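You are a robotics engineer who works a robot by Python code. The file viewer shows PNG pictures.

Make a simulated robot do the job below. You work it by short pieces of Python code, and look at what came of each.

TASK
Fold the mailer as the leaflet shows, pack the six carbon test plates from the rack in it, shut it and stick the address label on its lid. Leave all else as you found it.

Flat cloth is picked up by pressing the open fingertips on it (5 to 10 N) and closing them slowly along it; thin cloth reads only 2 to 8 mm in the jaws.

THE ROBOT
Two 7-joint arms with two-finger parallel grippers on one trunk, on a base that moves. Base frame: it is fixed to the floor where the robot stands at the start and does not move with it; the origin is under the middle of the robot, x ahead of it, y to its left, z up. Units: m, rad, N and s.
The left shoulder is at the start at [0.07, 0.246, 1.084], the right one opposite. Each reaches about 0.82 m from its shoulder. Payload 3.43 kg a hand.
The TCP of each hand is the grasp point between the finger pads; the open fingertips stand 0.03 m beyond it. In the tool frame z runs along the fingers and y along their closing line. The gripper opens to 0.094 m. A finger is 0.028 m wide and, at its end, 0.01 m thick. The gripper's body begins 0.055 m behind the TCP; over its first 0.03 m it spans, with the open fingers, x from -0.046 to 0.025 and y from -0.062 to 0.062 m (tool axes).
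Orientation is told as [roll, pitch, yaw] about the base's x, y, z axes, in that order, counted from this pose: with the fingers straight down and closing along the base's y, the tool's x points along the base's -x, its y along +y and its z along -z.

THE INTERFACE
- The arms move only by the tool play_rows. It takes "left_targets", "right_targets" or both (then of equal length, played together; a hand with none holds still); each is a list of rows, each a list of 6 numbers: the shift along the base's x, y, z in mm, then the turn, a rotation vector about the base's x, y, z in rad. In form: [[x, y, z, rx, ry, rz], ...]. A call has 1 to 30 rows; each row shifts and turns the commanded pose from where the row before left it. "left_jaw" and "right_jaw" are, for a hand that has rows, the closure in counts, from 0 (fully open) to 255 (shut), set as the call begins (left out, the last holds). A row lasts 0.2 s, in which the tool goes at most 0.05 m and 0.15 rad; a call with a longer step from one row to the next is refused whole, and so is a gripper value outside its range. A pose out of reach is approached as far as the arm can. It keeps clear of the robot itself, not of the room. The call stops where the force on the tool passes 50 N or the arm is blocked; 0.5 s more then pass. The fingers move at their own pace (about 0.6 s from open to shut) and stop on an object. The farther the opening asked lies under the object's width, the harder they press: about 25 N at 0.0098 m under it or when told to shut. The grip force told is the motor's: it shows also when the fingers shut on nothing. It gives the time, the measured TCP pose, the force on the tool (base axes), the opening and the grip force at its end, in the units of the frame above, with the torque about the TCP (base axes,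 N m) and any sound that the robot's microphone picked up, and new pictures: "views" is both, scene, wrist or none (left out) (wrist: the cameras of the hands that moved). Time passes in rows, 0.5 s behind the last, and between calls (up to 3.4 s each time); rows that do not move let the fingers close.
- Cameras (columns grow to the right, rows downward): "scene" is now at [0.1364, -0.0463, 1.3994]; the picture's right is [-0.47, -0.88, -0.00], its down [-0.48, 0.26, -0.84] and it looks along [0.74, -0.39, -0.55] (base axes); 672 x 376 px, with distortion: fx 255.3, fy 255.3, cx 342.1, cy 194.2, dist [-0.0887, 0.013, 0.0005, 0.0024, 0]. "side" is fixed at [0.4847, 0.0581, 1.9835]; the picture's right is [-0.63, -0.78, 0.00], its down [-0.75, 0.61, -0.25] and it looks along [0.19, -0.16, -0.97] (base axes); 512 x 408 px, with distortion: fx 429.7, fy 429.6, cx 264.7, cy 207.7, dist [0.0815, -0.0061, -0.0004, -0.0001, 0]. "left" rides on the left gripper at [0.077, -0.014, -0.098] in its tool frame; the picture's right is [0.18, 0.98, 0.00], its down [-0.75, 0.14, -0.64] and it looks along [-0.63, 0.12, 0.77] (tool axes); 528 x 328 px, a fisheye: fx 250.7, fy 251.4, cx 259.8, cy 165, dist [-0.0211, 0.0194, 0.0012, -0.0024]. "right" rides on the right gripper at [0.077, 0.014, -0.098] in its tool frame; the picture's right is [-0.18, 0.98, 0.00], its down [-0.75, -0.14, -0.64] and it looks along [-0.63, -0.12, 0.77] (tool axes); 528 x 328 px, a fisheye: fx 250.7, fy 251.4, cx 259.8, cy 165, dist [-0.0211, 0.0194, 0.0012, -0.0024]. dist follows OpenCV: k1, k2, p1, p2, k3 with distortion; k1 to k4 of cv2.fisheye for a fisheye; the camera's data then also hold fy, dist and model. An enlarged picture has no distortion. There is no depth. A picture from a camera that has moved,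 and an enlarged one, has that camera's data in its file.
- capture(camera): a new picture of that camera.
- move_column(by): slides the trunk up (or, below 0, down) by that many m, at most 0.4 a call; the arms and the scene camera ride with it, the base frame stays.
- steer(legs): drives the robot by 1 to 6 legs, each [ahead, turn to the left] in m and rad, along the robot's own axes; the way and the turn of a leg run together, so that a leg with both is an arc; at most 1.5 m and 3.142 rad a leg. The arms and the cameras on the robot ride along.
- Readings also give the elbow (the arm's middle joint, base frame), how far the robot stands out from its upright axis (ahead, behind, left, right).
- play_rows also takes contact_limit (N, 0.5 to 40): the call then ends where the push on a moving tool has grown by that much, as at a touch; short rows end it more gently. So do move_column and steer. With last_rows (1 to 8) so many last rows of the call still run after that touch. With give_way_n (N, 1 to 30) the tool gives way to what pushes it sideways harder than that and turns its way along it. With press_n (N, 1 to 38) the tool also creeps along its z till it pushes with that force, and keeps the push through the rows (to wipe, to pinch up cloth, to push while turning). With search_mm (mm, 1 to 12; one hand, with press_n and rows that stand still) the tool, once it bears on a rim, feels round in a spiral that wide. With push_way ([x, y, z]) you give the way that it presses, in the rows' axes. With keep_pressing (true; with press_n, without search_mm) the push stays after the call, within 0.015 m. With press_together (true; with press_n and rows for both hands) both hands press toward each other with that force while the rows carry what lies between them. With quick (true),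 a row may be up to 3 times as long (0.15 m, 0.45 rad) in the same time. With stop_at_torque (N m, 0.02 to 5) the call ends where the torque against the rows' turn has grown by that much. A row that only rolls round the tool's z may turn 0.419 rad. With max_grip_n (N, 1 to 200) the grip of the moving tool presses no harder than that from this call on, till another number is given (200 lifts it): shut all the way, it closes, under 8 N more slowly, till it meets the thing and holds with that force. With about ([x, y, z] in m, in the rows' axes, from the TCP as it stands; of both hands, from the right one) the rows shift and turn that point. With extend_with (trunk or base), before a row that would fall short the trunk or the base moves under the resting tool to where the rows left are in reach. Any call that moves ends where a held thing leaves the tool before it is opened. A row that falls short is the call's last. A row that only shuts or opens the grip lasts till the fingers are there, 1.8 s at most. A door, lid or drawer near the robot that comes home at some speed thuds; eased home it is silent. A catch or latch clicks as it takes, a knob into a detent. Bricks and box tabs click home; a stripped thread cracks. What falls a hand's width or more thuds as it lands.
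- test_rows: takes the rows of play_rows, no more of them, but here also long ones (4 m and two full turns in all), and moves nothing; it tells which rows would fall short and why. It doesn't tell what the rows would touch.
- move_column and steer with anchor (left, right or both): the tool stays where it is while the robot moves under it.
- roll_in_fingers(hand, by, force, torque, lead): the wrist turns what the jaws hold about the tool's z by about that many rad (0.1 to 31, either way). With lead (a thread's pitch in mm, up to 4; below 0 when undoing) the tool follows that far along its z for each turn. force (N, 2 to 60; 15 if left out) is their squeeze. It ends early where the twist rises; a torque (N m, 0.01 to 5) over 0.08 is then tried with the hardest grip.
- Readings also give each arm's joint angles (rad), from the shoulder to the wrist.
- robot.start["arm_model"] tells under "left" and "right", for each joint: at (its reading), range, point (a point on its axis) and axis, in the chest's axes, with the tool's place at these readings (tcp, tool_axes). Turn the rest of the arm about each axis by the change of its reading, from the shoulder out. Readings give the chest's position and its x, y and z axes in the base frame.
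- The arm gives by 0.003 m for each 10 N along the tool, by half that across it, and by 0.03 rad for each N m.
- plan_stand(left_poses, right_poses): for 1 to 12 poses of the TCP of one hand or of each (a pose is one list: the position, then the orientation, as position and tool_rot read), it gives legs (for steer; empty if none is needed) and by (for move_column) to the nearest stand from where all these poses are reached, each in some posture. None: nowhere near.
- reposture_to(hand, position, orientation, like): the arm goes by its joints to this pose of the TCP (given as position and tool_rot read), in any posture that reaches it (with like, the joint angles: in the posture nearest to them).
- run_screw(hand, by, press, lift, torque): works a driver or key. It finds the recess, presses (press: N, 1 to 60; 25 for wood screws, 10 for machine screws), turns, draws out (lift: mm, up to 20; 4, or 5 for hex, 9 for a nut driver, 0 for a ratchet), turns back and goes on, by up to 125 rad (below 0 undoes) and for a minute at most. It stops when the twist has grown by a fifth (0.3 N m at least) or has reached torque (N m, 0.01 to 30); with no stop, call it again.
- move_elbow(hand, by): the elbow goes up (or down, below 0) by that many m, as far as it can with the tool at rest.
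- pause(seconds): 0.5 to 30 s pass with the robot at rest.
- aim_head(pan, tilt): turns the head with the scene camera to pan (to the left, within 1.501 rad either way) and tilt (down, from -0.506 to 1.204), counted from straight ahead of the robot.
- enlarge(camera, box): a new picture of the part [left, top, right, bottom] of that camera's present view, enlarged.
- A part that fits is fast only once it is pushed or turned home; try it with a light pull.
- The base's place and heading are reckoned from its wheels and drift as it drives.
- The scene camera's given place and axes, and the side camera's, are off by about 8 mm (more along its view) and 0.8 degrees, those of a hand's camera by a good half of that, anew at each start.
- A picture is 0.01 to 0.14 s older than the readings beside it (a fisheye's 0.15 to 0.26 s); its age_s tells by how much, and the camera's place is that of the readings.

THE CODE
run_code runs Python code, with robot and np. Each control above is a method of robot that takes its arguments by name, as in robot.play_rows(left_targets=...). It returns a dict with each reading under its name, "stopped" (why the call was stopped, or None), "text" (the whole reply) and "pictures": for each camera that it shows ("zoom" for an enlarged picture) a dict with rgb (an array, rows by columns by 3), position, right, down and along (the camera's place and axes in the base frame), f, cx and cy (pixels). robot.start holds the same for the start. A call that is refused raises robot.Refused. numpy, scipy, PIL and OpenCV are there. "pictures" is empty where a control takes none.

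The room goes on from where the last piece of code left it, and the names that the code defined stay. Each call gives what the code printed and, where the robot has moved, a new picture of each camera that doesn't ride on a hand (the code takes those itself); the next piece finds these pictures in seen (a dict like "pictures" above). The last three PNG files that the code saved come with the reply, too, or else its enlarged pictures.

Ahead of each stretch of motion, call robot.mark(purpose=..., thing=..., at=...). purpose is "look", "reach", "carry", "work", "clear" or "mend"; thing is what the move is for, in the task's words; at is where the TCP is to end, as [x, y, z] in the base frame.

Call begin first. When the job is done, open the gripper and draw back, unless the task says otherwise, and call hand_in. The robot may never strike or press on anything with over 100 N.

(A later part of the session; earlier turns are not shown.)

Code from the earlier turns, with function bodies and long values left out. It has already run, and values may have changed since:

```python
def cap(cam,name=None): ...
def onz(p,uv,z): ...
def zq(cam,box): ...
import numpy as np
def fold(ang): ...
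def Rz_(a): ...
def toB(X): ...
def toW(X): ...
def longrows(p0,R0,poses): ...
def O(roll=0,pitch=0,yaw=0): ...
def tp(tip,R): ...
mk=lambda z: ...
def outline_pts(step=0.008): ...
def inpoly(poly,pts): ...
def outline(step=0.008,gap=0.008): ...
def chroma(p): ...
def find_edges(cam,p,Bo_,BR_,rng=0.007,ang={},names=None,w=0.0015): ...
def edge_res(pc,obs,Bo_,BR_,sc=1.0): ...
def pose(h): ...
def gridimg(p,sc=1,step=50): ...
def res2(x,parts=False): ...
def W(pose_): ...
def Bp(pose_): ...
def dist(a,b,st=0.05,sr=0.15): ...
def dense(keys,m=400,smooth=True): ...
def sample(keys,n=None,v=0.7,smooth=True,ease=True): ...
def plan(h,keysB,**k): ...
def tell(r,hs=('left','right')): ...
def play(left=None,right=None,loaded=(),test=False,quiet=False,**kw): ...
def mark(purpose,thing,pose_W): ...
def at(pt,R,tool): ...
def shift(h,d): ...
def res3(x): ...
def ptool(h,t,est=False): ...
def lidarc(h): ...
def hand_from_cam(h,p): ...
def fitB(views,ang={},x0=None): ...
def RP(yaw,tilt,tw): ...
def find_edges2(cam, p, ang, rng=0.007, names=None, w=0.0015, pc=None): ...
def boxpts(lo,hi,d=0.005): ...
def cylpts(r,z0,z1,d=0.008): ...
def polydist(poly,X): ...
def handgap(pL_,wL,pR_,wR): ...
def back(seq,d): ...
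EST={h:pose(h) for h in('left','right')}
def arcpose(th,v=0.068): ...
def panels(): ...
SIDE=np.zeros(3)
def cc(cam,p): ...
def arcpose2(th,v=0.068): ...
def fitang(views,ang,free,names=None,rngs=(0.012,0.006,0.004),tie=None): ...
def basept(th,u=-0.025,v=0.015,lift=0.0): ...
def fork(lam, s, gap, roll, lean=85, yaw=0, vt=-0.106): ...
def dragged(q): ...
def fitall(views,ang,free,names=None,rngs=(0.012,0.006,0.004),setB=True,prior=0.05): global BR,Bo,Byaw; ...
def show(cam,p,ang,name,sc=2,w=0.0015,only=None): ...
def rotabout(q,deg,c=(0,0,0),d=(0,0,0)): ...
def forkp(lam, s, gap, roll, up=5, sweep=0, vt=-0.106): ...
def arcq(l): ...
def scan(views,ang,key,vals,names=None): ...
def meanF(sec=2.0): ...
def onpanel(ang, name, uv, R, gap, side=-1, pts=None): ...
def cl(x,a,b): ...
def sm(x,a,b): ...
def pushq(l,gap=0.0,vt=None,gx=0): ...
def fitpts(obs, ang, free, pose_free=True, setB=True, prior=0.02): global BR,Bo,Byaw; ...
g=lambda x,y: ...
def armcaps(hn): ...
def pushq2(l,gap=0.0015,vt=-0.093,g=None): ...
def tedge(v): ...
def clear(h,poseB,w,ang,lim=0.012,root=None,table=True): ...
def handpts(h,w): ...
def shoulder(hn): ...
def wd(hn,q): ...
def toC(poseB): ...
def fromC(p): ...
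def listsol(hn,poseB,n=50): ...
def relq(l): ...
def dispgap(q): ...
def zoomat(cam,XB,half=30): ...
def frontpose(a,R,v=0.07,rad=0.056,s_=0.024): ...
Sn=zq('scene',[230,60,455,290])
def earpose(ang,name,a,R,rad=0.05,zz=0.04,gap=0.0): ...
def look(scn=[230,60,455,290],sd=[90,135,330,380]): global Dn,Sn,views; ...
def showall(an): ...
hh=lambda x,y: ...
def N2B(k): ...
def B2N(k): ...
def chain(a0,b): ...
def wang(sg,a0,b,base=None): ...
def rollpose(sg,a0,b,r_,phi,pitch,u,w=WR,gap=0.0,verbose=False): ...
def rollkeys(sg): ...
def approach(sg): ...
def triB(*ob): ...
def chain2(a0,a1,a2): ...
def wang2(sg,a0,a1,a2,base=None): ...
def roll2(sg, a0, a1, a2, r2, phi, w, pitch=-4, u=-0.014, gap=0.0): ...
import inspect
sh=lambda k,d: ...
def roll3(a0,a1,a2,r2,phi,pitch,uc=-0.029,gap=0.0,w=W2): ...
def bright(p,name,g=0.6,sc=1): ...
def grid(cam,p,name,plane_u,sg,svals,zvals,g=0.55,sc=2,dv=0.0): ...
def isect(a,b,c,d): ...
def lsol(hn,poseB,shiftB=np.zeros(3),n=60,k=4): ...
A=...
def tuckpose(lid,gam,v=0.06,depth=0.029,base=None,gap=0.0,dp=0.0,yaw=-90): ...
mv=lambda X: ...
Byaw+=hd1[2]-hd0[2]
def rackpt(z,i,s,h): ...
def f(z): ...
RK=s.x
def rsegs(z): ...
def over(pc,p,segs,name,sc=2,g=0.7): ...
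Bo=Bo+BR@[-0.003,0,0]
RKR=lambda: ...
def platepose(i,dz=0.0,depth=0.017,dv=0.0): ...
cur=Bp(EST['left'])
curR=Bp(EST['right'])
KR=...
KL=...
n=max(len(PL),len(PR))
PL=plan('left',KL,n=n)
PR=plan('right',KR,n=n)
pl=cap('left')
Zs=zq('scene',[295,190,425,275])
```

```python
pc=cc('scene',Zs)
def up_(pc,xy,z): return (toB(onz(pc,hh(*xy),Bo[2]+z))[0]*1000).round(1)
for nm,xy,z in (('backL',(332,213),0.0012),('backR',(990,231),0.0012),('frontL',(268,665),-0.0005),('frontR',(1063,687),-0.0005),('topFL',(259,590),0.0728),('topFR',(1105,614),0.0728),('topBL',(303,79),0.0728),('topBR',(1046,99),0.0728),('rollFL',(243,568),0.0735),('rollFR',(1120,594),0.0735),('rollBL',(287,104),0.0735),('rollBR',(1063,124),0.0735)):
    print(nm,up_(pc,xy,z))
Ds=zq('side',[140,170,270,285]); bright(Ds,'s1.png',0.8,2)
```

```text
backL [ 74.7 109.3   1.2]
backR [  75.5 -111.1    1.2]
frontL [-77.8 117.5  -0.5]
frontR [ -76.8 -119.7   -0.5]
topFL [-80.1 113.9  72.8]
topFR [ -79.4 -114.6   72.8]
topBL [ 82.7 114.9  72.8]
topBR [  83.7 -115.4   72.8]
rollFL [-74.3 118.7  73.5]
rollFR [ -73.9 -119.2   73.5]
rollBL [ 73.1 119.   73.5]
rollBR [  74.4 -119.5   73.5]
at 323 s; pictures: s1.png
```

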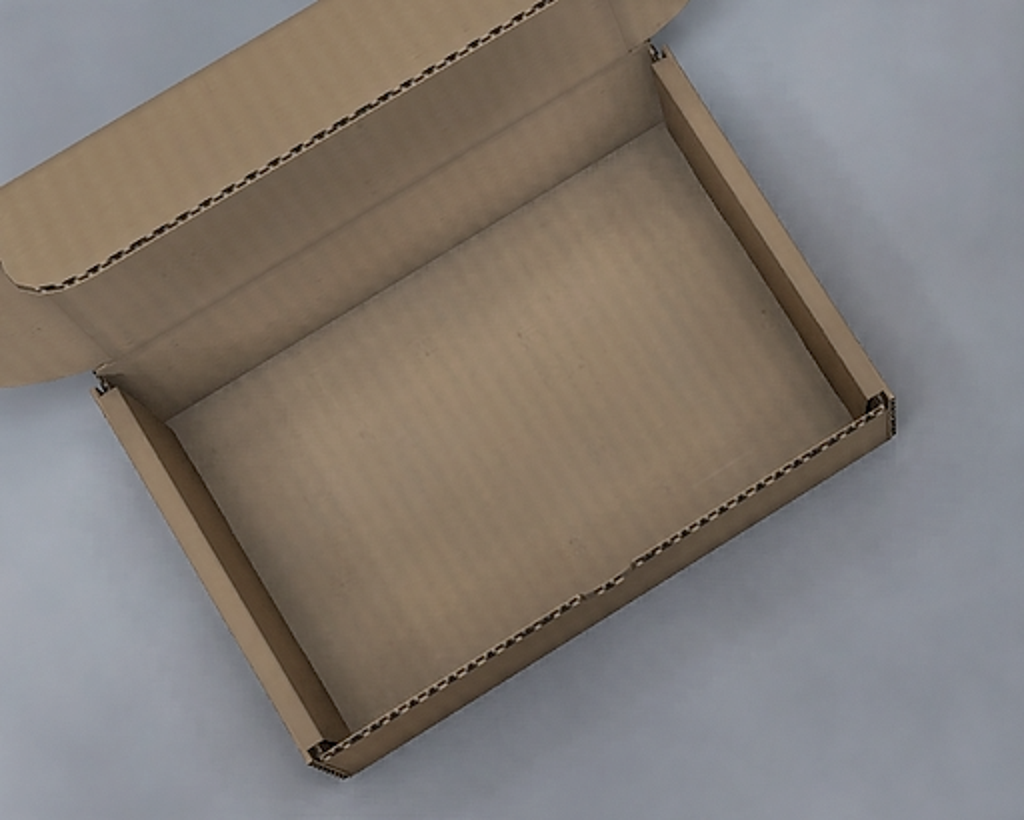

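```python
Byaw+=np.radians(0.22); BR=Rz_(Byaw); Bo=Bo+BR@[0,-0.0004,0]; A.update(back=85.5,lid=-3.2,tuck=58)
RK[:2]+=(Rz_(RK[2])@[-0.0015,0,0])[:2]
PH,PT,PLn=0.0994,0.0045,0.1492; WO=0.046; JO=130; MG=0.001
def clearpts(X,ang,lim=0.012):
    P,T=fold(ang); out={}
    for n,dd in P.items():
        Rr_,t=T[n]; Y=(X-t)@Rr_; Y=Y[np.abs(Y[:,2])<lim+0.002]
        if len(Y)==0: continue
        d=polydist(dd['poly'],Y).min()-0.0015
        if d<lim: out[n]=round(float(d*1000),1)
    return out
def platepts(poseB,d=0.017,dv=0.0): return boxpts((-PLn/2-dv,-PT/2,0.03-d),(PLn/2-dv,PT/2,0.03-d+PH),0.004)@poseB[1].T+poseB[0]
def footpose(F,pitch,d=0.017,dv=0.0): return at(F,O(0,pitch,-90),(-dv,0,0.03-d+PH))
def carrykeys(i,k,d=0.017,dv=0.0,vc=0.0):
    zs=0.0013+k*PT; g=platepose(i,dv=dv); F0=g[0]+g[1]@[-dv,0,0.03-d+PH]; ax=np.array([np.cos(np.radians(60)),0,-np.sin(np.radians(60))])
    Fe=np.array([0.068,vc,zs+0.0032]); um=max(0.012,0.5*(F0[0]+0.012))
    sl=RKR()@[0,-1,0]
    K=[(g[0]+[0,0,0.022],g[1]),(g[0]+[0,0,0.045]+0.004*sl,g[1]),(g[0]+[0,0,0.068]+0.06*sl,g[1]),(g[0]+[0,0,0.082]+(0.165 if i<5 else 0.12)*sl+[0.02*(i<2),0,0],g[1]),
       footpose((um+0.005,0.33,0.105),-3,d,dv),footpose((0.018,0.19,0.108),-14,d,dv),footpose((0.014,0.07+vc,0.104),-25,d,dv),footpose((0.021,0.012+vc,0.086),-29,d,dv),footpose(Fe-ax*0.045,-30,d,dv),footpose(Fe,-30,d,dv)]
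    return K
def lowerkeys(k,d=0.017,dv=0.0,vc=0.0,uw=0.0750,inter=0.0008):
    zs=0.0013+k*PT; CP=(-dv,-(WO/2-MG),0.03-(d-0.0016)); K=[]
    tipz=max(0.0070,zs+0.003); ze=tipz+(d-0.0016)*np.cos(np.radians(18)); the=np.degrees(np.arcsin((ze-zs)/PH))
    for th,pt,f in ((44,-27,0.55),(35,-24,1),(26,-21.5,1),(18,-19.5,1),(the,-18,1)):
        a=np.radians(th); piv=0.0665+(uw+inter-PT*np.sin(a)-0.0665)*f
        K.append(at((piv-PH*np.cos(a),vc,zs+PH*np.sin(a)),O(0,pt,-90),CP))
    e=K[-1]; dz=-min(0.003,tipz-0.0066)
    K.append((e[0]+[-0.0095,0,dz],e[1])); return K
for i,k in ((0,0),(5,5)):
    print('plate',i+1); K=carrykeys(i,k); Pc=sample([platepose(i)]+K); print(len(Pc))
    for b in Pc: print('  ',((b[0]+b[1]@[0,0,0.03-0.017+PH])*1000).round(0),clear('left',b,0.008,A,lim=0.012),clearpts(platepts(b),A,0.010),wd('left',b))
    for b in lowerkeys(k): print('  L',((b[0]+0.03*b[1][:,2])*1000).round(0),clear('left',b,WO,A,lim=0.012),wd('left',b))
```

```text
plate 1
26
   [-92. 672.  20.] {} {} 0.454
   [-92. 669.  47.] {} {} 0.448
   [-93. 641.  65.] {} {} 0.425
   [-93. 608.  73.] {} {} 0.398
   [-90. 574.  79.] {} {} 0.375
   [-83. 541.  83.] {} {} 0.357
   [-75. 508.  86.] {} {} 0.342
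   [-62. 476.  90.] {} {} 0.333
   [-44. 447.  95.] {} {} 0.333
   [-23. 419.  98.] {} {} 0.338
   [ -4. 390. 102.] {} {} 0.346
   [ 11. 359. 104.] {} {} 0.352
   [ 18. 325. 105.] {} {} 0.35
   [ 20. 291. 105.] {} {} 0.337
   [ 20. 257. 106.] {} {} 0.326
   [ 19. 224. 107.] {} {} 0.318
   [ 18. 190. 108.] {} {} 0.314
   [ 16. 157. 109.] {} {} 0.312
   [ 13. 124. 108.] {} {} 0.313
   [ 12.  90. 106.] {} {} 0.321
   [ 15.  57. 102.] {} {} 0.338
   [19. 24. 93.] {} {} 0.359
   [28.  5. 70.] {} {} 0.378
   [47.  0. 42.] {} {} 0.396
   [60.  0. 18.] {} {} 0.41
   [68.  0.  5.] {} {'base': 1.9, 'back': 5.3} 0.418
  L [25.  0. 67.] {} 0.425
  L [18.  0. 53.] {} 0.43
  L [11.  0. 39.] {} 0.434
  L [ 6.  0. 25.] {} 0.439
  L [ 3.  0. 14.] {'f-:table': 5.1, 'f-:base': 2.1, 'body:front': 7.2} 0.444
  L [-6.  0. 13.] {'f-:table': 4.7, 'f-:base': 1.7, 'f-:front': 10.9, 'body:front': 4.7} 0.438
plate 6
26
   [132. 668.  20.] {} {} 0.607
   [132. 666.  46.] {} {} 0.603
   [132. 639.  64.] {} {} 0.587
   [131. 606.  73.] {} {} 0.568
   [131. 574.  82.] {} {} 0.551
   [130. 541.  88.] {} {} 0.534
   [128. 507.  92.] {} {} 0.516
   [122. 475.  96.] {} {} 0.496
   [114. 442.  99.] {} {} 0.476
   [105. 410. 102.] {} {} 0.457
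   [ 94. 379. 104.] {} {} 0.438
   [ 83. 347. 105.] {} {} 0.42
   [ 73. 316. 105.] {} {} 0.401
   [ 60. 287. 106.] {} {} 0.376
   [ 46. 259. 106.] {} {} 0.352
   [ 31. 231. 107.] {} {} 0.331
   [ 20. 202. 108.] {} {} 0.317
   [ 16. 169. 109.] {} {} 0.311
   [ 12. 137. 108.] {} {} 0.31
   [ 11. 104. 107.] {} {} 0.316
   [ 14.  71. 104.] {} {} 0.329
   [17. 39. 98.] {} {} 0.349
   [22.  9. 84.] {} {} 0.37
   [47.  0. 64.] {} {} 0.393
   [62.  0. 41.] {} {} 0.406
   [68.  0. 27.] {} {'back': 7.1} 0.413
  L [25.  0. 89.] {} 0.419
  L [18.  0. 76.] {} 0.423
  L [11.  0. 61.] {} 0.427
  L [ 6.  0. 47.] {} 0.432
  L [ 3.  0. 34.] {} 0.437
  L [-7.  0. 31.] {} 0.432
at 323 s; pictures: none, as the robot has not moved
```

```python
def ok(left=None,right=None):
    P={h:v for h,v in (('left',left),('right',right)) if v is not None}; n=max(len(v) for v in P.values())
    t=robot.test_rows(**{h+'_targets':longrows(*EST[h],list(v)+[v[-1]]*(n-len(v))) for h,v in P.items()})['text']
    if 'every row' not in t: print(t)
    return 'every row' in t
g=platepose(0); Pd=plan('left',[g],n=3); Pc=sample([W(q) for q in [g]+carrykeys(0,0)])
print(len(Pc),ok(Pd+Pc))
if ok(Pd+Pc):
    mark('reach','carbon test plate 1',Pd[-1])
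    r=play(left=Pd)
    r=play(left=[EST['left']],left_jaw=255,loaded=('left',))
    pl=cap('left'); over(cc('left',pl),pl,rsegs(RK),'s1.png')
```

```text
26 True
left err mm [-3.  -0.6 -0.6] [-0.   -0.17  0.15]
t 324.5 stopped: None
left tip [-95.3 671.1  86.4] rpy [  0.2   0.  -90.7] F [ 0.5 -0.6 -0.1] T [ 0.01  0.02 -0.01] w 0.0445 g 0.1 q [ 2.44  2.07  0.83  1.72 -1.23 -2.08 -1.12] el [-0.41  0.56  0.28]
right tip [ 130.4 -215.2  177.6] rpy [ -0.5 -64.6  89.9] F [ 0.3  0.2 -0.2] T [-0.03 -0.04  0.  ] w 0.0454 g 0.1 q [ 2.1   0.35 -0.28  1.31 -2.72  1.89  0.05] el [-0.09 -0.29  0.49]
  > left joints allow a turn about the tool's z of: [2.094, -4.189]
t 325.1 stopped: None
left tip [-93.5 671.7  85.7] rpy [  0.6   0.  -90.8] F [ 2.4  0.5 -0.7] T [ 0.01 -0.19 -0.08] w 0.0043 g 25.4 q [ 2.44  2.08  0.84  1.72 -1.23 -2.07 -1.12] el [-0.41  0.57  0.28]
right tip [ 131.2 -213.9  178.6] rpy [ -0.4 -64.6  89.8] F [ 0.1 -0.7  0.1] T [-0.    0.03 -0.01] w 0.0454 g 0.1 q [ 2.1   0.35 -0.28  1.31 -2.72  1.89  0.05] el [-0.09 -0.29  0.49]
  > left joints allow a turn about the tool's z of: [2.094, -4.189]
at 325 s; pictures: scene, side, s1.png
```

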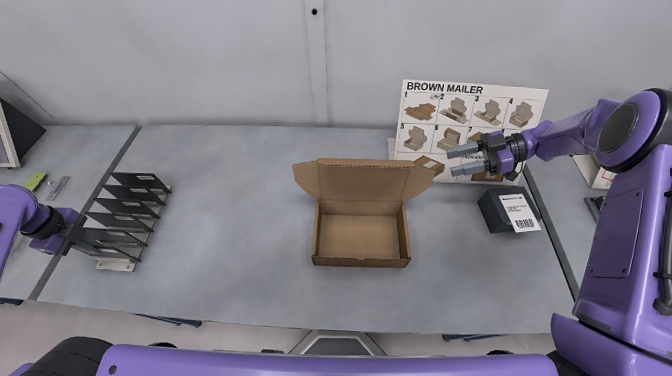

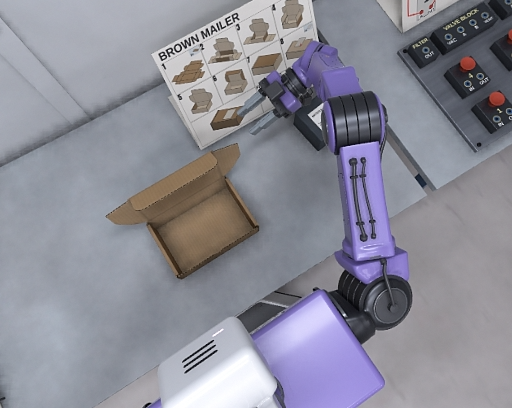

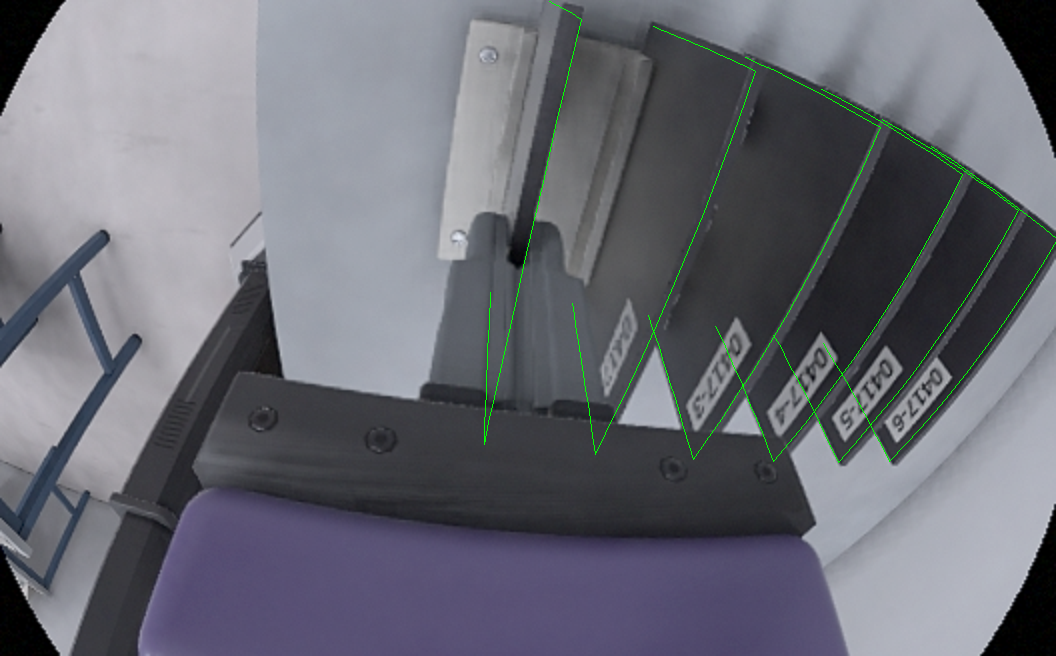

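```python
MG=0.0
def lowerkeys(k,d=0.017,dv=0.0,vc=0.0,uw=0.0750,inter=0.0008,zs=None):
    zs=0.0013+k*PT if zs is None else zs; CP=(-dv,-(WO/2-MG),0.03-(d-0.0016)); K=[]
    tipz=max(0.009,zs+0.003); ze=tipz+(d-0.0016)*np.cos(np.radians(18)); the=np.degrees(np.arcsin((ze-zs)/PH))
    for th,pt,f in ((44,-27,0.55),(35,-24,1),(26,-21.5,1),(19,-19.5,1),(the,-18,1)):
        a=np.radians(th); piv=0.0665+(uw+inter-PT*np.sin(a)-0.0665)*f
        K.append(at((piv-PH*np.cos(a),vc,zs+PH*np.sin(a)),O(0,pt,-90),CP))
    e=K[-1]; dz=-min(0.003,tipz-0.0085)
    K.append((e[0]+[-0.0095,0,dz],e[1])); return K
d_=0.018
Pc=plan('left',carrykeys(0,0,d=d_))
if ok(Pc):
    mark('carry','carbon test plate 1',Pc[-1])
    r=play(left=Pc)
    pl=cap('left'); b=Bp(pose('left'))
    def psegs(b,d=0.017,dv=0.0):
        c_=[toW(b[0]+b[1]@[x-dv,0,z]) for x,z in ((-PLn/2,0.03-d),(PLn/2,0.03-d),(PLn/2,0.03-d+PH),(-PLn/2,0.03-d+PH))]
        return [(c_[j],c_[(j+1)%4]) for j in range(4)]
    over(cc('left',pl),pl,psegs(b,d_),'s1.png')
    Zs=zq('scene',[295,190,425,275]); over(cc('scene',Zs),Zs,psegs(b,d_),'s2.png')
    print('foot',(b[0]+b[1]@[0,0,0.03-d_+PH])*1000)
```

```text
left err mm [-0.3  1.7 -1.1] [0.06 0.21 0.21]
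t 330.9 stopped: None
left tip [26.9  1.8 73.9] rpy [ 29.8   0.1 -89.8] F [ 0.1 -1.1 -1.7] T [ 0.    0.06 -0.04] w 0.0043 g 24.9 q [ 1.91 -0.02  0.99  1.88 -1.6  -1.29  0.84] el [-0.07  0.27  0.46]
right tip [ 130.9 -216.5  178.2] rpy [ -0.5 -64.6  89.9] F [-0.4  0.6 -0.3] T [-0.    0.01 -0.02] w 0.0454 g 0.0 q [ 2.1   0.35 -0.28  1.31 -2.72  1.89  0.05] el [-0.09 -0.29  0.49]
  > left joints allow a turn about the tool's z of: [3.84, -2.094]
foot [67.3368  1.9774  3.225 ]
at 331 s; pictures: scene, side, s1.png, s2.png
```

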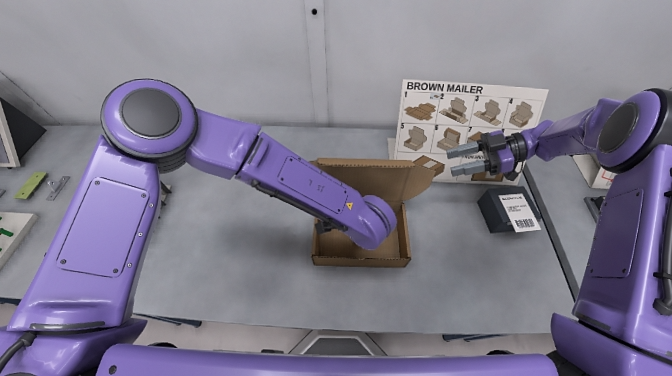

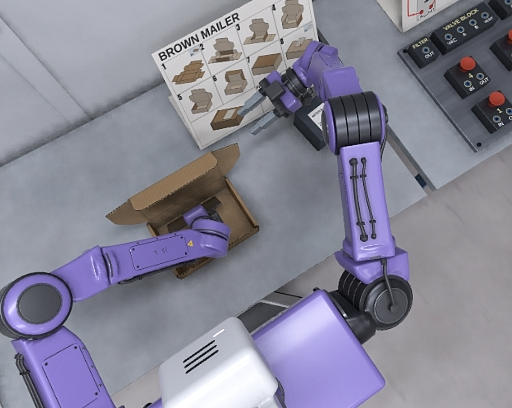

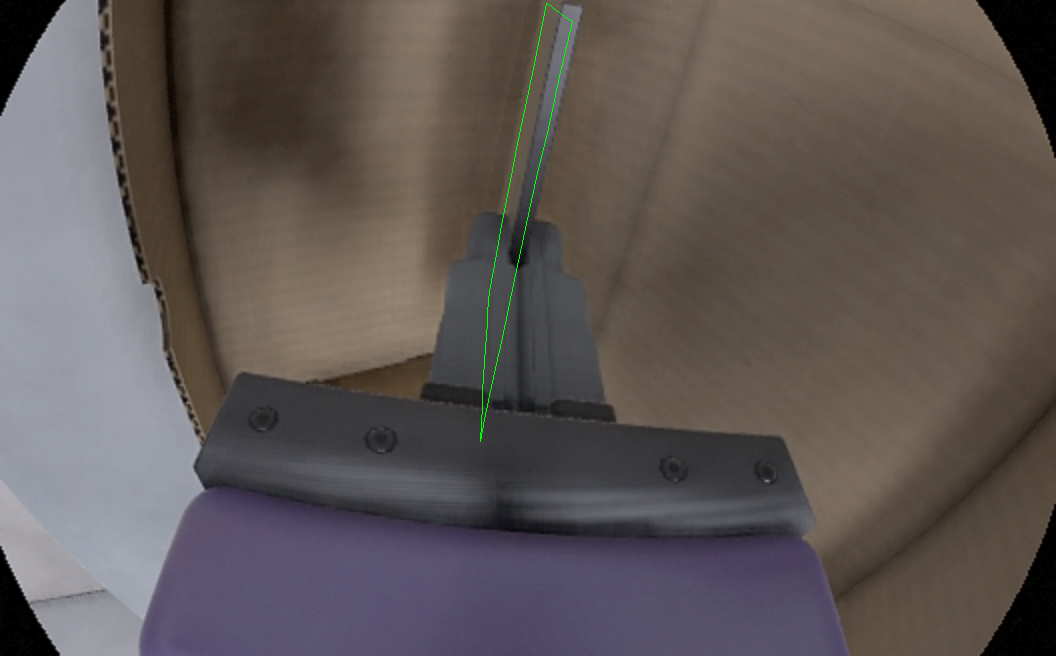

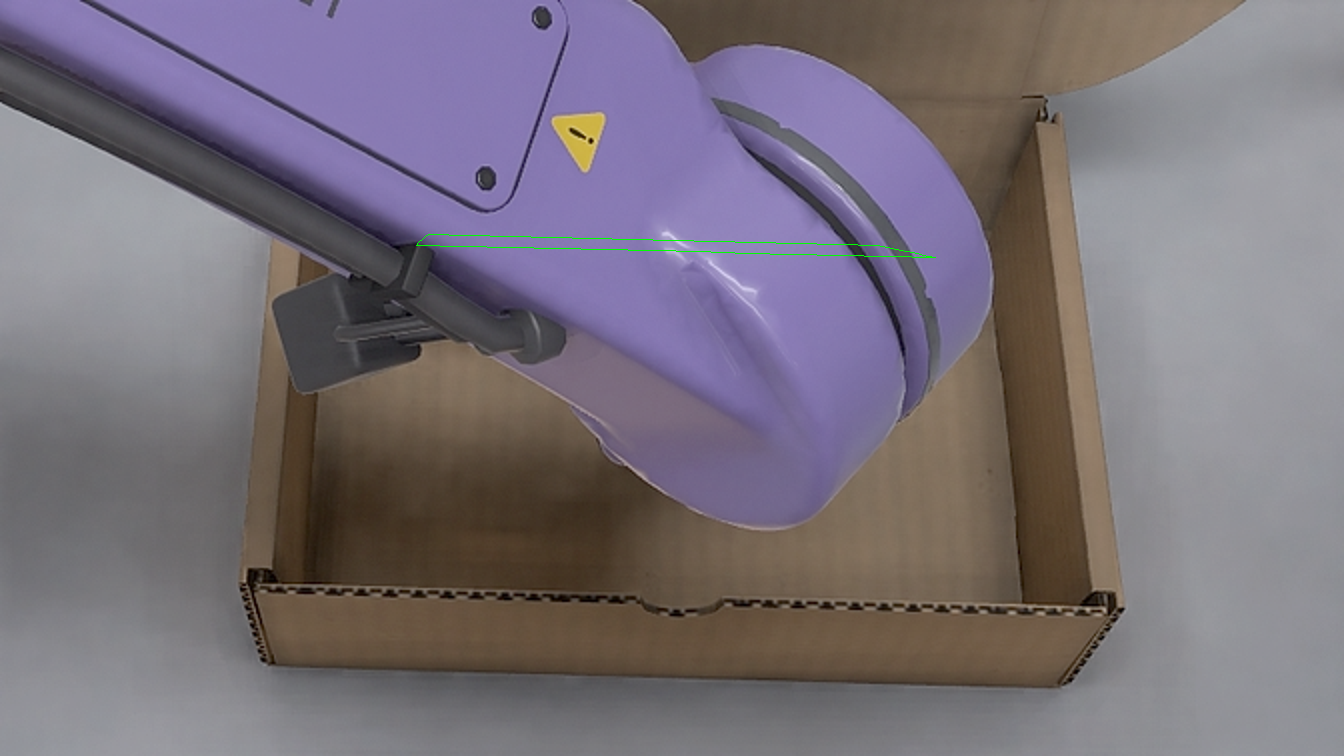

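```python
KLo=lowerkeys(0,d=d_)
Pl=[EST['left']]+plan('left',KLo[:-1],n=7)
if ok(Pl):
    mark('carry','carbon test plate 1',Pl[-1])
    r=play(left=Pl,left_jaw=JO)
    pl=cap('left'); bright(pl,'s1.png',0.7,2)
    Ds=zq('side',[140,170,270,285]); bright(Ds,'s2.png',0.8,2)
```

```text
left err mm [-1.2 -0.6  0.1] [0.11 0.24 0.15]
t 333.5 stopped: None
left tip [ 3.8 -0.5 16.1] rpy [ 17.8   0.1 -89.8] F [-0.9  0.1  0. ] T [-0.05  0.02  0.  ] w 0.0463 g 0.1 q [ 1.76 -0.03  0.96  1.76 -1.52 -1.19  0.66] el [-0.06  0.27  0.42]
right tip [ 130.9 -216.5  178.1] rpy [ -0.5 -64.6  89.8] F [ 0.2  0.4 -0.1] T [-0.   -0.05  0.  ] w 0.0454 g 0.0 q [ 2.09  0.34 -0.3   1.3  -2.71  1.9   0.03] el [-0.09 -0.29  0.49]
  > left joints allow a turn about the tool's z of: [3.665, -2.269]
at 334 s; pictures: scene, side, s1.png, s2.png
```

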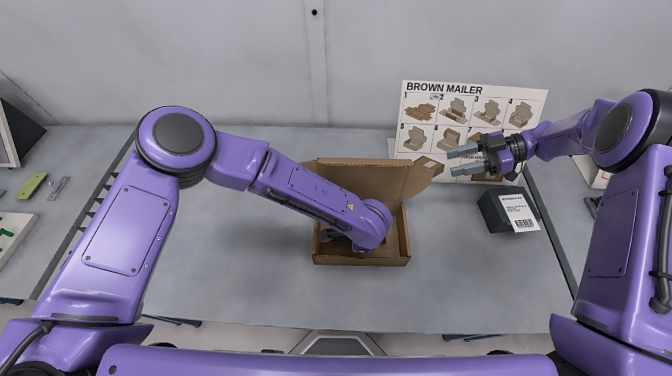

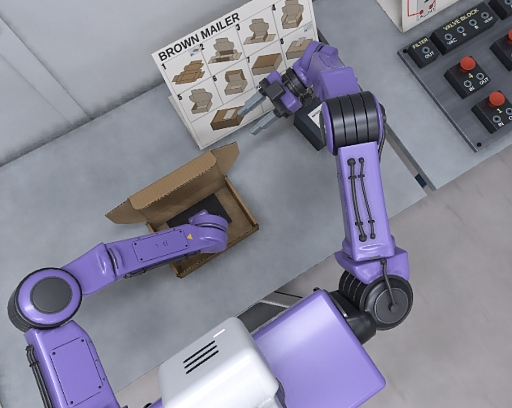

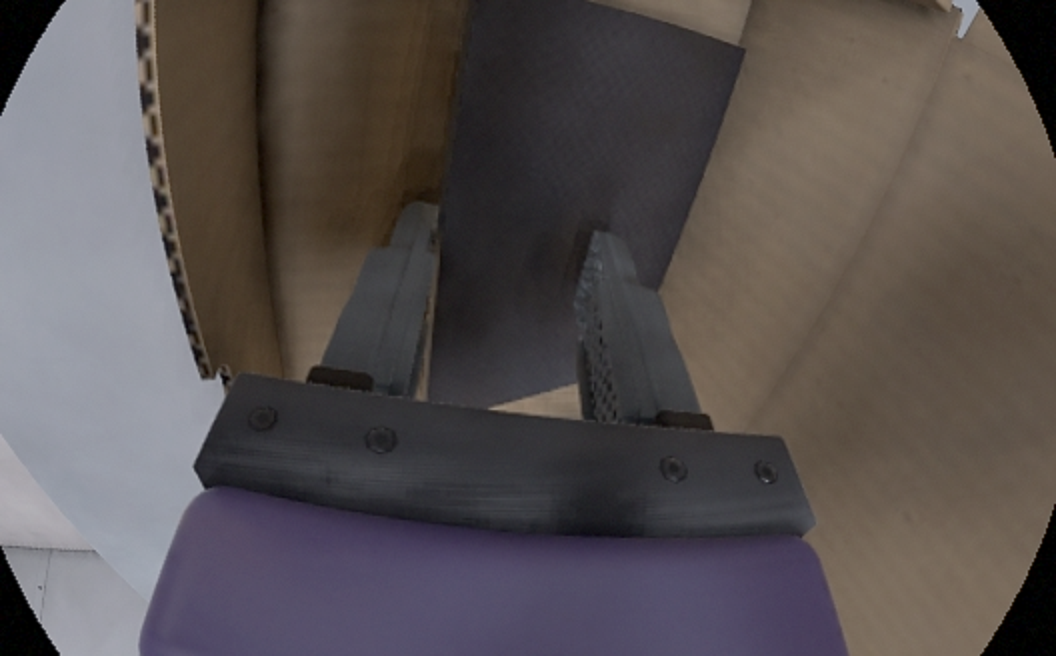

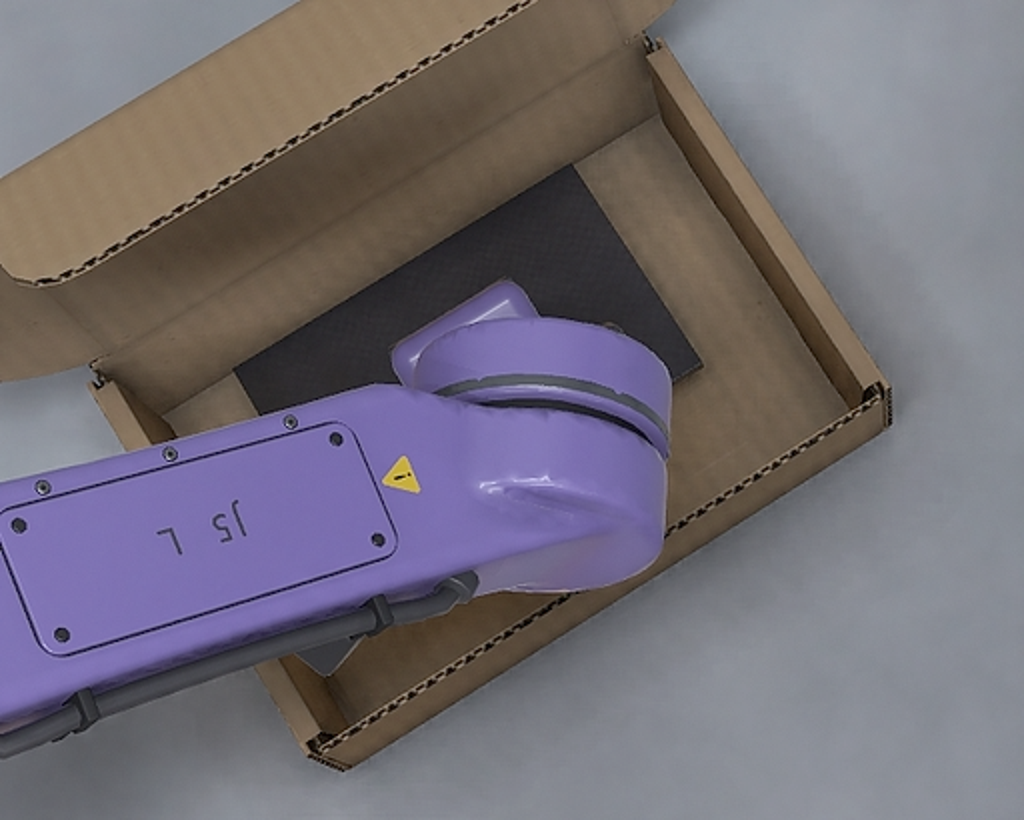

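```python
Bo=Bo+BR@[0.003,0,0]
def backkeys(e,i,dv=0.0):
    g=platepose(i,dv=dv); tg=g[0]+0.03*g[1][:,2]; sl=RKR()@[0,-1,0]
    um=max(0.0,0.5*tg[0])
    K=[(e[0]-0.045*e[1][:,2],e[1]),tp((-0.028,0.022,0.098),O(0,-17,-90)),tp((-0.016,0.15,0.122),O(0,-10,-90)),tp((um+0.005,0.33,0.132),O(0,-2,-90)),
       (g[0]+0.14*sl+[0.012*(i<2),0,0.047],g[1]),(g[0]+0.06*sl+[0,0,0.036],g[1]),(g[0]+0.008*sl+[0,0,0.016],g[1]),g]
    return K
e=sh(KLo[-1],(-0.003,0,0))
P1=plan('left',[e],n=2); P2=sample([W(q) for q in [e]+backkeys(e,1)]); print(len(P2))
for q in P1+P2:
    b=Bp(q); print(((b[0]+0.03*b[1][:,2])*1000).round(0),clear('left',b,WO,A,lim=0.014),wd('left',b))
print(ok(P1+P2))
```

```text
24
[-3. -0. 16.] {'f-:table': 7.2, 'f-:base': 4.2, 'body:front': 6.5} 0.441
[-7.  0. 16.] {'f-:table': 6.9, 'f-:base': 3.9, 'f-:front': 10.3, 'body:front': 7.3} 0.438
[-13.  -0.  30.] {'f-:front': 9.2} 0.43
[-21.  -0.  56.] {'f-:front': 9.9} 0.417
[-26.  11.  87.] {} 0.399
[-29.  39. 105.] {} 0.377
[-26.  72. 113.] {} 0.36
[-22. 106. 118.] {} 0.348
[-17. 139. 121.] {} 0.339
[-13. 173. 124.] {} 0.333
[ -7. 206. 126.] {} 0.332
[ -0. 240. 129.] {} 0.336
[  5. 273. 130.] {} 0.342
[  7. 307. 132.] {} 0.348
[  4. 342. 132.] {} 0.352
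[ -3. 375. 133.] {} 0.352
[-11. 408. 133.] {} 0.354
[-20. 442. 134.] {} 0.358
[-29. 475. 134.] {} 0.366
[-36. 508. 134.] {} 0.377
[-42. 542. 134.] {} 0.393
[-47. 575. 130.] {} 0.411
[-51. 609. 123.] {} 0.432
[-52. 642. 115.] {} 0.456
[-51. 665. 101.] {} 0.476
[-51. 671.  87.] {} 0.483
True
at 334 s; pictures: scene, side
```

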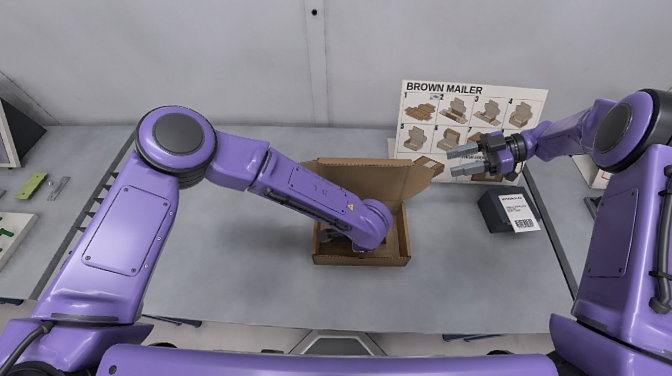

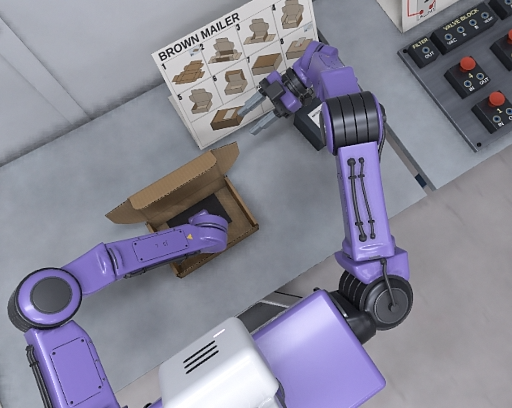

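```python
mark('clear','carbon test plate 1',P1[-1])
r=play(left=P1,quiet=True); print([l for l in r['text'].split('\n') if 'heard' in l],r['stopped'])
mark('reach','carbon test plate 2',P2[-1])
r=play(left=P2)
pl=cap('left'); over(cc('left',pl),pl,rsegs(RK),'s1.png')
Zs=zq('scene',[295,190,425,275]); show('scene',Zs,A,'s2.png')
```

```text
[] None
left err mm [-2.  -0.1  1.6] [-0.18 -0.28  0.15]
t 339.8 stopped: None
left tip [-52.4 670.8  88.6] rpy [  0.3  -0.2 -90.7] F [ 1.4 -0.8  0. ] T [-0.02 -0.02  0.  ] w 0.0462 g 0.1 q [ 2.29  1.81  0.81  1.59 -1.15 -1.82 -1.18] el [-0.38  0.59  0.33]
right tip [ 127.7 -216.4  178.3] rpy [ -0.5 -64.6  89.9] F [-0.3 -0.3  0.1] T [-0.01  0.02  0.  ] w 0.0454 g 0.1 q [ 2.1   0.33 -0.3   1.31 -2.71  1.91  0.04] el [-0.1  -0.29  0.49]
  > left joints allow a turn about the tool's z of: [1.92, -4.189]
at 340 s; pictures: scene, side, s1.png, s2.png
```

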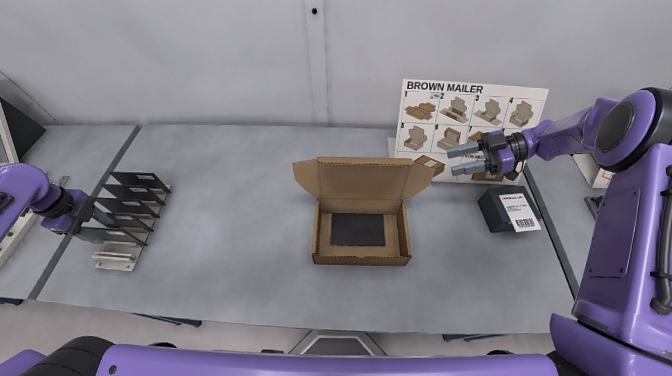

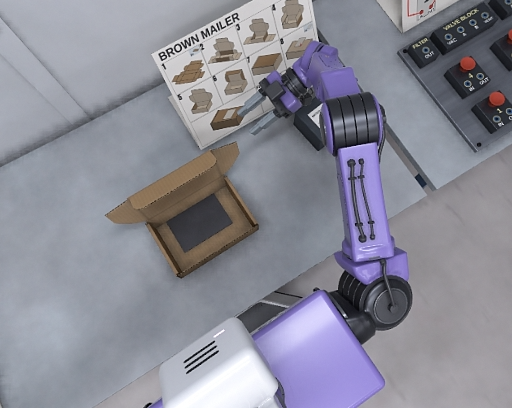

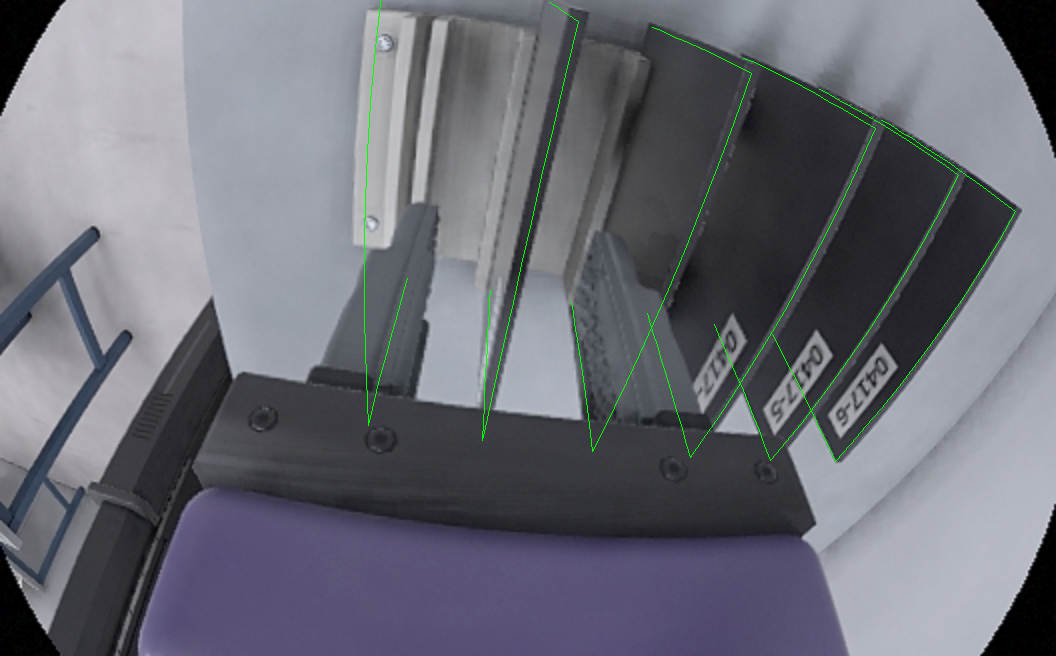

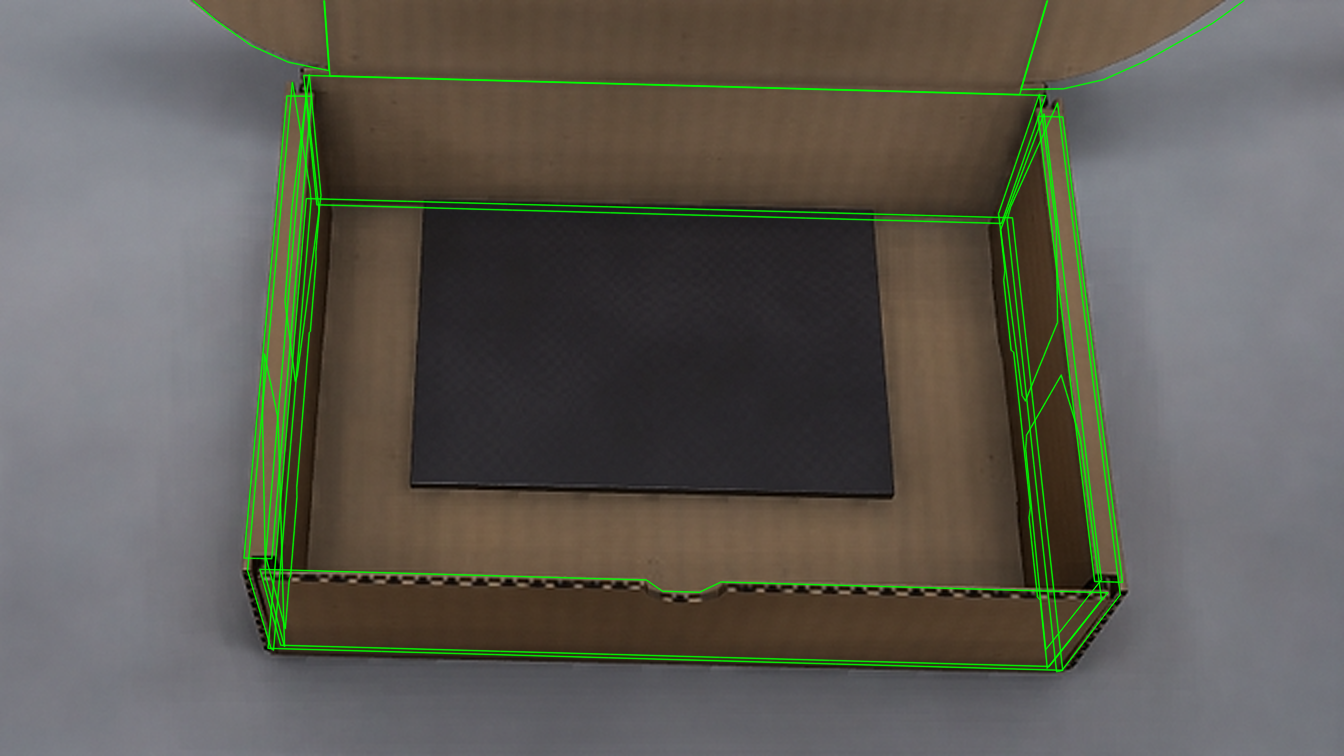

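```python
pc=cc('scene',Zs)
print([up_(pc,xy,0.0065) for xy in ((411,484),(893,493),(423,209),(873,210))],up_(pc,(271,655),-0.0005),up_(pc,(1066,673),-0.0005))
def heard(r): 
    h=[l for l in r['text'].split('\n') if 'heard' in l or 'short' in l or 'left the' in l]
    if h or r['stopped']: print('  !!',h,r['stopped'])
    return bool(r['stopped'])
def carrykeys(i,k,d=0.017,dv=0.0,vc=0.0):
    zs=0.0022+k*0.0046; g=platepose(i,dv=dv); F0=g[0]+g[1]@[-dv,0,0.03-d+PH]; ax=np.array([np.cos(np.radians(60)),0,-np.sin(np.radians(60))])
    Fe=np.array([0.067,vc,zs+0.0028]); um=max(0.012,0.5*(F0[0]+0.012)); sl=RKR()@[0,-1,0]
    return [(g[0]+[0,0,0.022],g[1]),(g[0]+[0,0,0.045]+0.004*sl,g[1]),(g[0]+[0,0,0.068]+0.06*sl,g[1]),(g[0]+[0,0,0.082]+(0.165 if i<5 else 0.12)*sl+[0.02*(i<2),0,0],g[1]),
       footpose((um+0.005,0.33,0.105),-3,d,dv),footpose((0.018,0.19,0.108),-14,d,dv),footpose((0.014,0.07+vc,0.104),-25,d,dv),footpose((0.021,0.012+vc,0.086),-29,d,dv),footpose(Fe-ax*0.045,-30,d,dv),footpose(Fe,-30,d,dv)]
def cycle(i,dv=0.0,nxt=True,dvn=0.0):
    nm='carbon test plate %d'%(i+1)
    b=Bp(pose('left')); d=toB(rackpt(RK,i,0,1))[2]-(b[0]+0.03*b[1][:,2])[2]+0.0004
    Pc=plan('left',carrykeys(i,i,d=d,dv=dv))
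    if not ok(Pc): return
    mark('carry',nm,Pc[-1])
    r=play(left=[EST['left']],left_jaw=255,loaded=('left',),quiet=True)
    print('d',round(d,4),'w',r['left_width'],'F',(np.array(r['left_wrist_force'])@BR).round(1))
    if heard(r) or not 0.003<r['left_width']<0.007: return
    r=play(left=Pc,quiet=True); b=Bp(pose('left'))
    print('foot',((b[0]+b[1]@[-dv,0,0.03-d+PH])*1000).round(1),'w',r['left_width'],'F',(np.array(r['left_wrist_force'])@BR).round(1))
    if heard(r) or r['left_width']<0.003: return
    K=lowerkeys(i,d=d,dv=dv,uw=0.0735,inter=0.0005,zs=0.0022+i*0.0046)
    Pl=[EST['left']]+plan('left',K[:-1],n=7)+sample([W(K[-2]),W(K[-1])],n=2)
    if not ok(Pl): return
    mark('carry',nm,Pl[-1])
    r=play(left=Pl,left_jaw=JO,quiet=True); b=Bp(pose('left'))
    print('tip',((b[0]+0.03*b[1][:,2])*1000).round(1),'F',(np.array(r['left_wrist_force'])@BR).round(1))
    pl=cap('left'); bright(pl,'s1.png',0.7,1)
    if heard(r) or not nxt: return
    P2=plan('left',backkeys(K[-1],i+1,dv=dvn))
    if not ok(P2): return
    mark('reach','carbon test plate %d'%(i+2),P2[-1])
    r=play(left=P2); heard(r)
    pl=cap('left'); over(cc('left',pl),pl,rsegs(RK),'s2.png',sc=1)
    global Zs
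    Zs=zq('scene',[295,190,425,275]); show('scene',Zs,A,'s3.png')
cycle(1)
```

```text
[array([-25.6,  77.9,   6.5]), array([-24.3, -70.7,   6.5]), array([70.7, 78.6,  6.5]), array([ 74.9, -70.9,   6.5])] [-77.8 117.3  -0.5] [ -76.6 -119.8   -0.5]
d 0.0158 w 0.0043 F [ 0.  -1.1  0.7]
foot [66.1 -0.5  7.9] w 0.0043 F [ 1.  -0.5 -1. ]
tip [-7.4  0.5 15.4] F [-0.2  1.   0.3]
left err mm [ 0.5 -0.9  1. ] [-0.17 -0.11 -0.08]
t 353.7 stopped: None
left tip [ -5.  669.4  88. ] rpy [  0.1  -0.2 -90.9] F [0.6 0.1 0.5] T [-0.03 -0.01  0.02] w 0.046 g 0.0 q [ 2.23  1.57  0.7   1.43 -1.05 -1.63 -1.25] el [-0.33  0.59  0.38]
right tip [ 128.  -216.2  178.2] rpy [ -0.5 -64.6  89.8] F [ 0.2 -0.8 -0.5] T [0.   0.   0.03] w 0.0454 g 0.0 q [ 2.1   0.34 -0.3   1.31 -2.71  1.91  0.03] el [-0.1  -0.29  0.49]
  > left joints allow a turn about the tool's z of: [1.745, -4.189]
at 354 s; pictures: scene, side, s1.png, s2.png, s3.png
```

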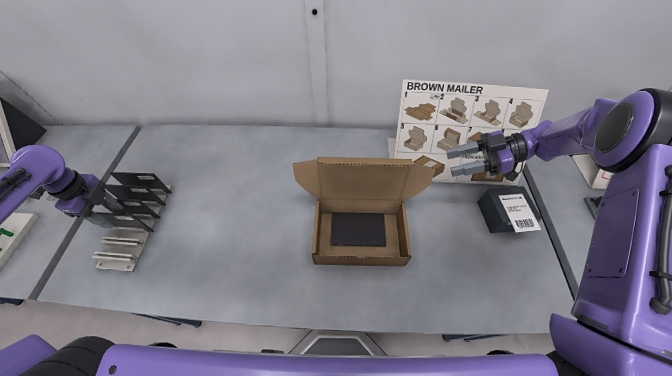

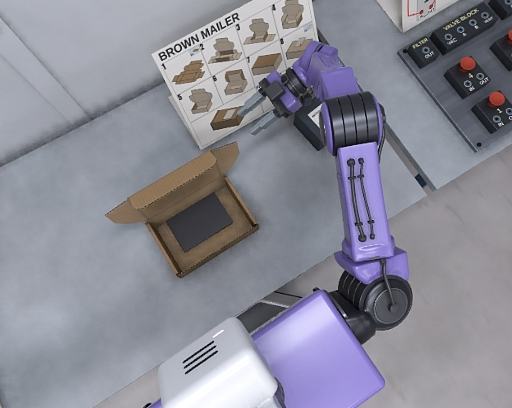

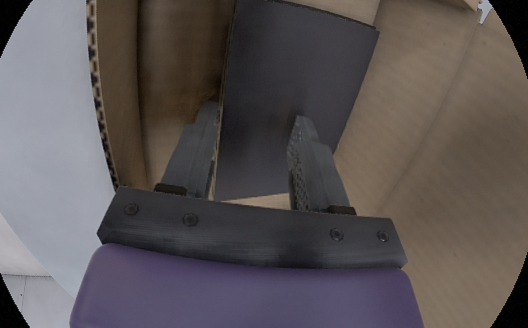

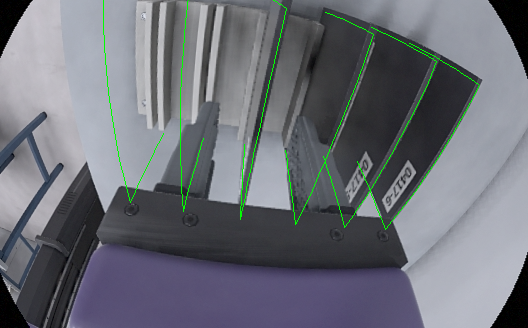

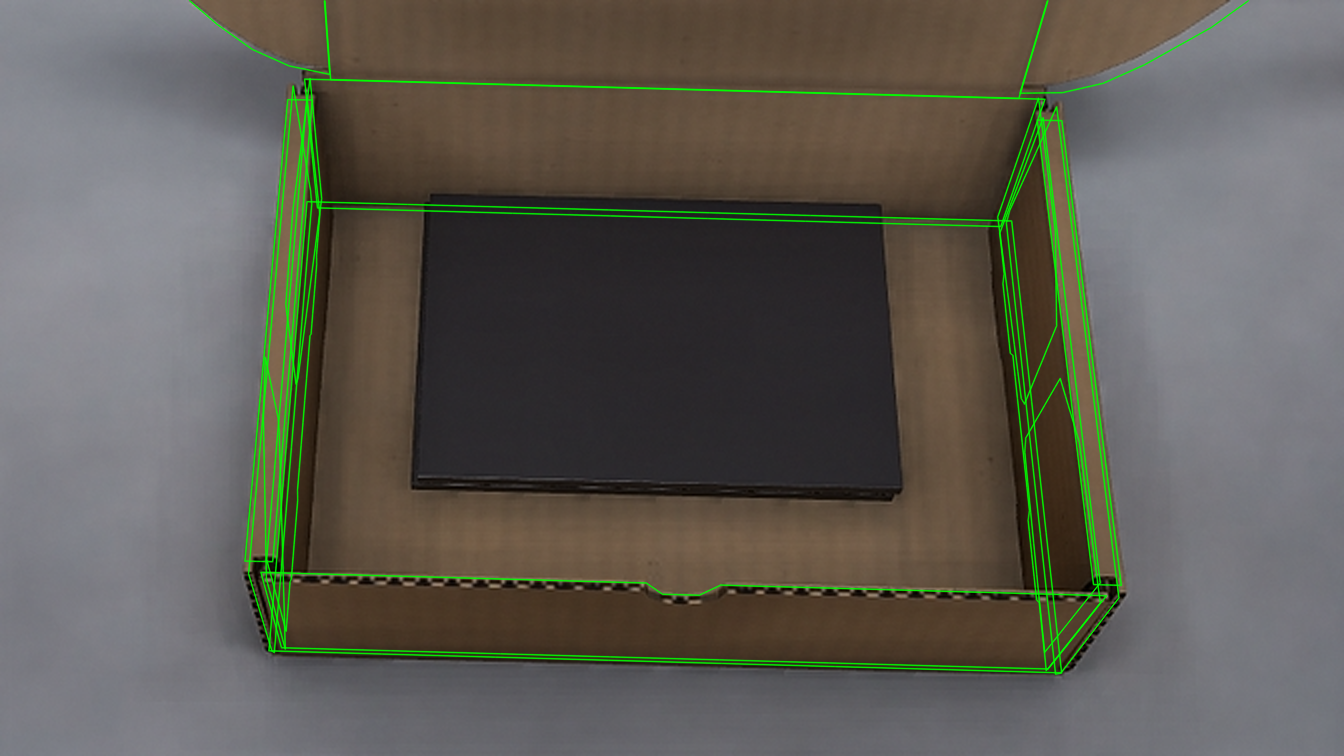

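```python
src=inspect.getsource(cycle).replace("uw=0.0735,","uw=0.0737+0.00036*i,"); exec(src,globals())
cycle(2)
```

```text
d 0.0164 w 0.0041 F [-0.7 -0.3  0.5]
foot [66.7 -1.5 14.5] w 0.0041 F [ 0.3 -0.2 -1.2]
tip [-7.1  0.1 19.7] F [-0.1  1.   0.8]
left err mm [0.5 2.6 0.4] [-0.06  0.06 -0.08]
t 368.3 stopped: None
left tip [ 39.7 672.3  87.4] rpy [ -0.1  -0.1 -90.9] F [-0.   0.2 -1.4] T [-0.01 -0.05 -0.03] w 0.0462 g 0.0 q [ 2.02  1.35  0.78  1.24 -0.92 -1.52 -1.34] el [-0.27  0.58  0.4 ]
right tip [ 128.5 -215.4  177.5] rpy [ -0.5 -64.5  89.8] F [ 0.  -0.2 -0.9] T [-0.02 -0.    0.  ] w 0.0454 g 0.0 q [ 2.1   0.34 -0.3   1.31 -2.71  1.91  0.04] el [-0.1  -0.29  0.49]
  > left joints allow a turn about the tool's z of: [1.571, -5.236]
at 368 s; pictures: scene, side, s1.png, s2.png, s3.png
```

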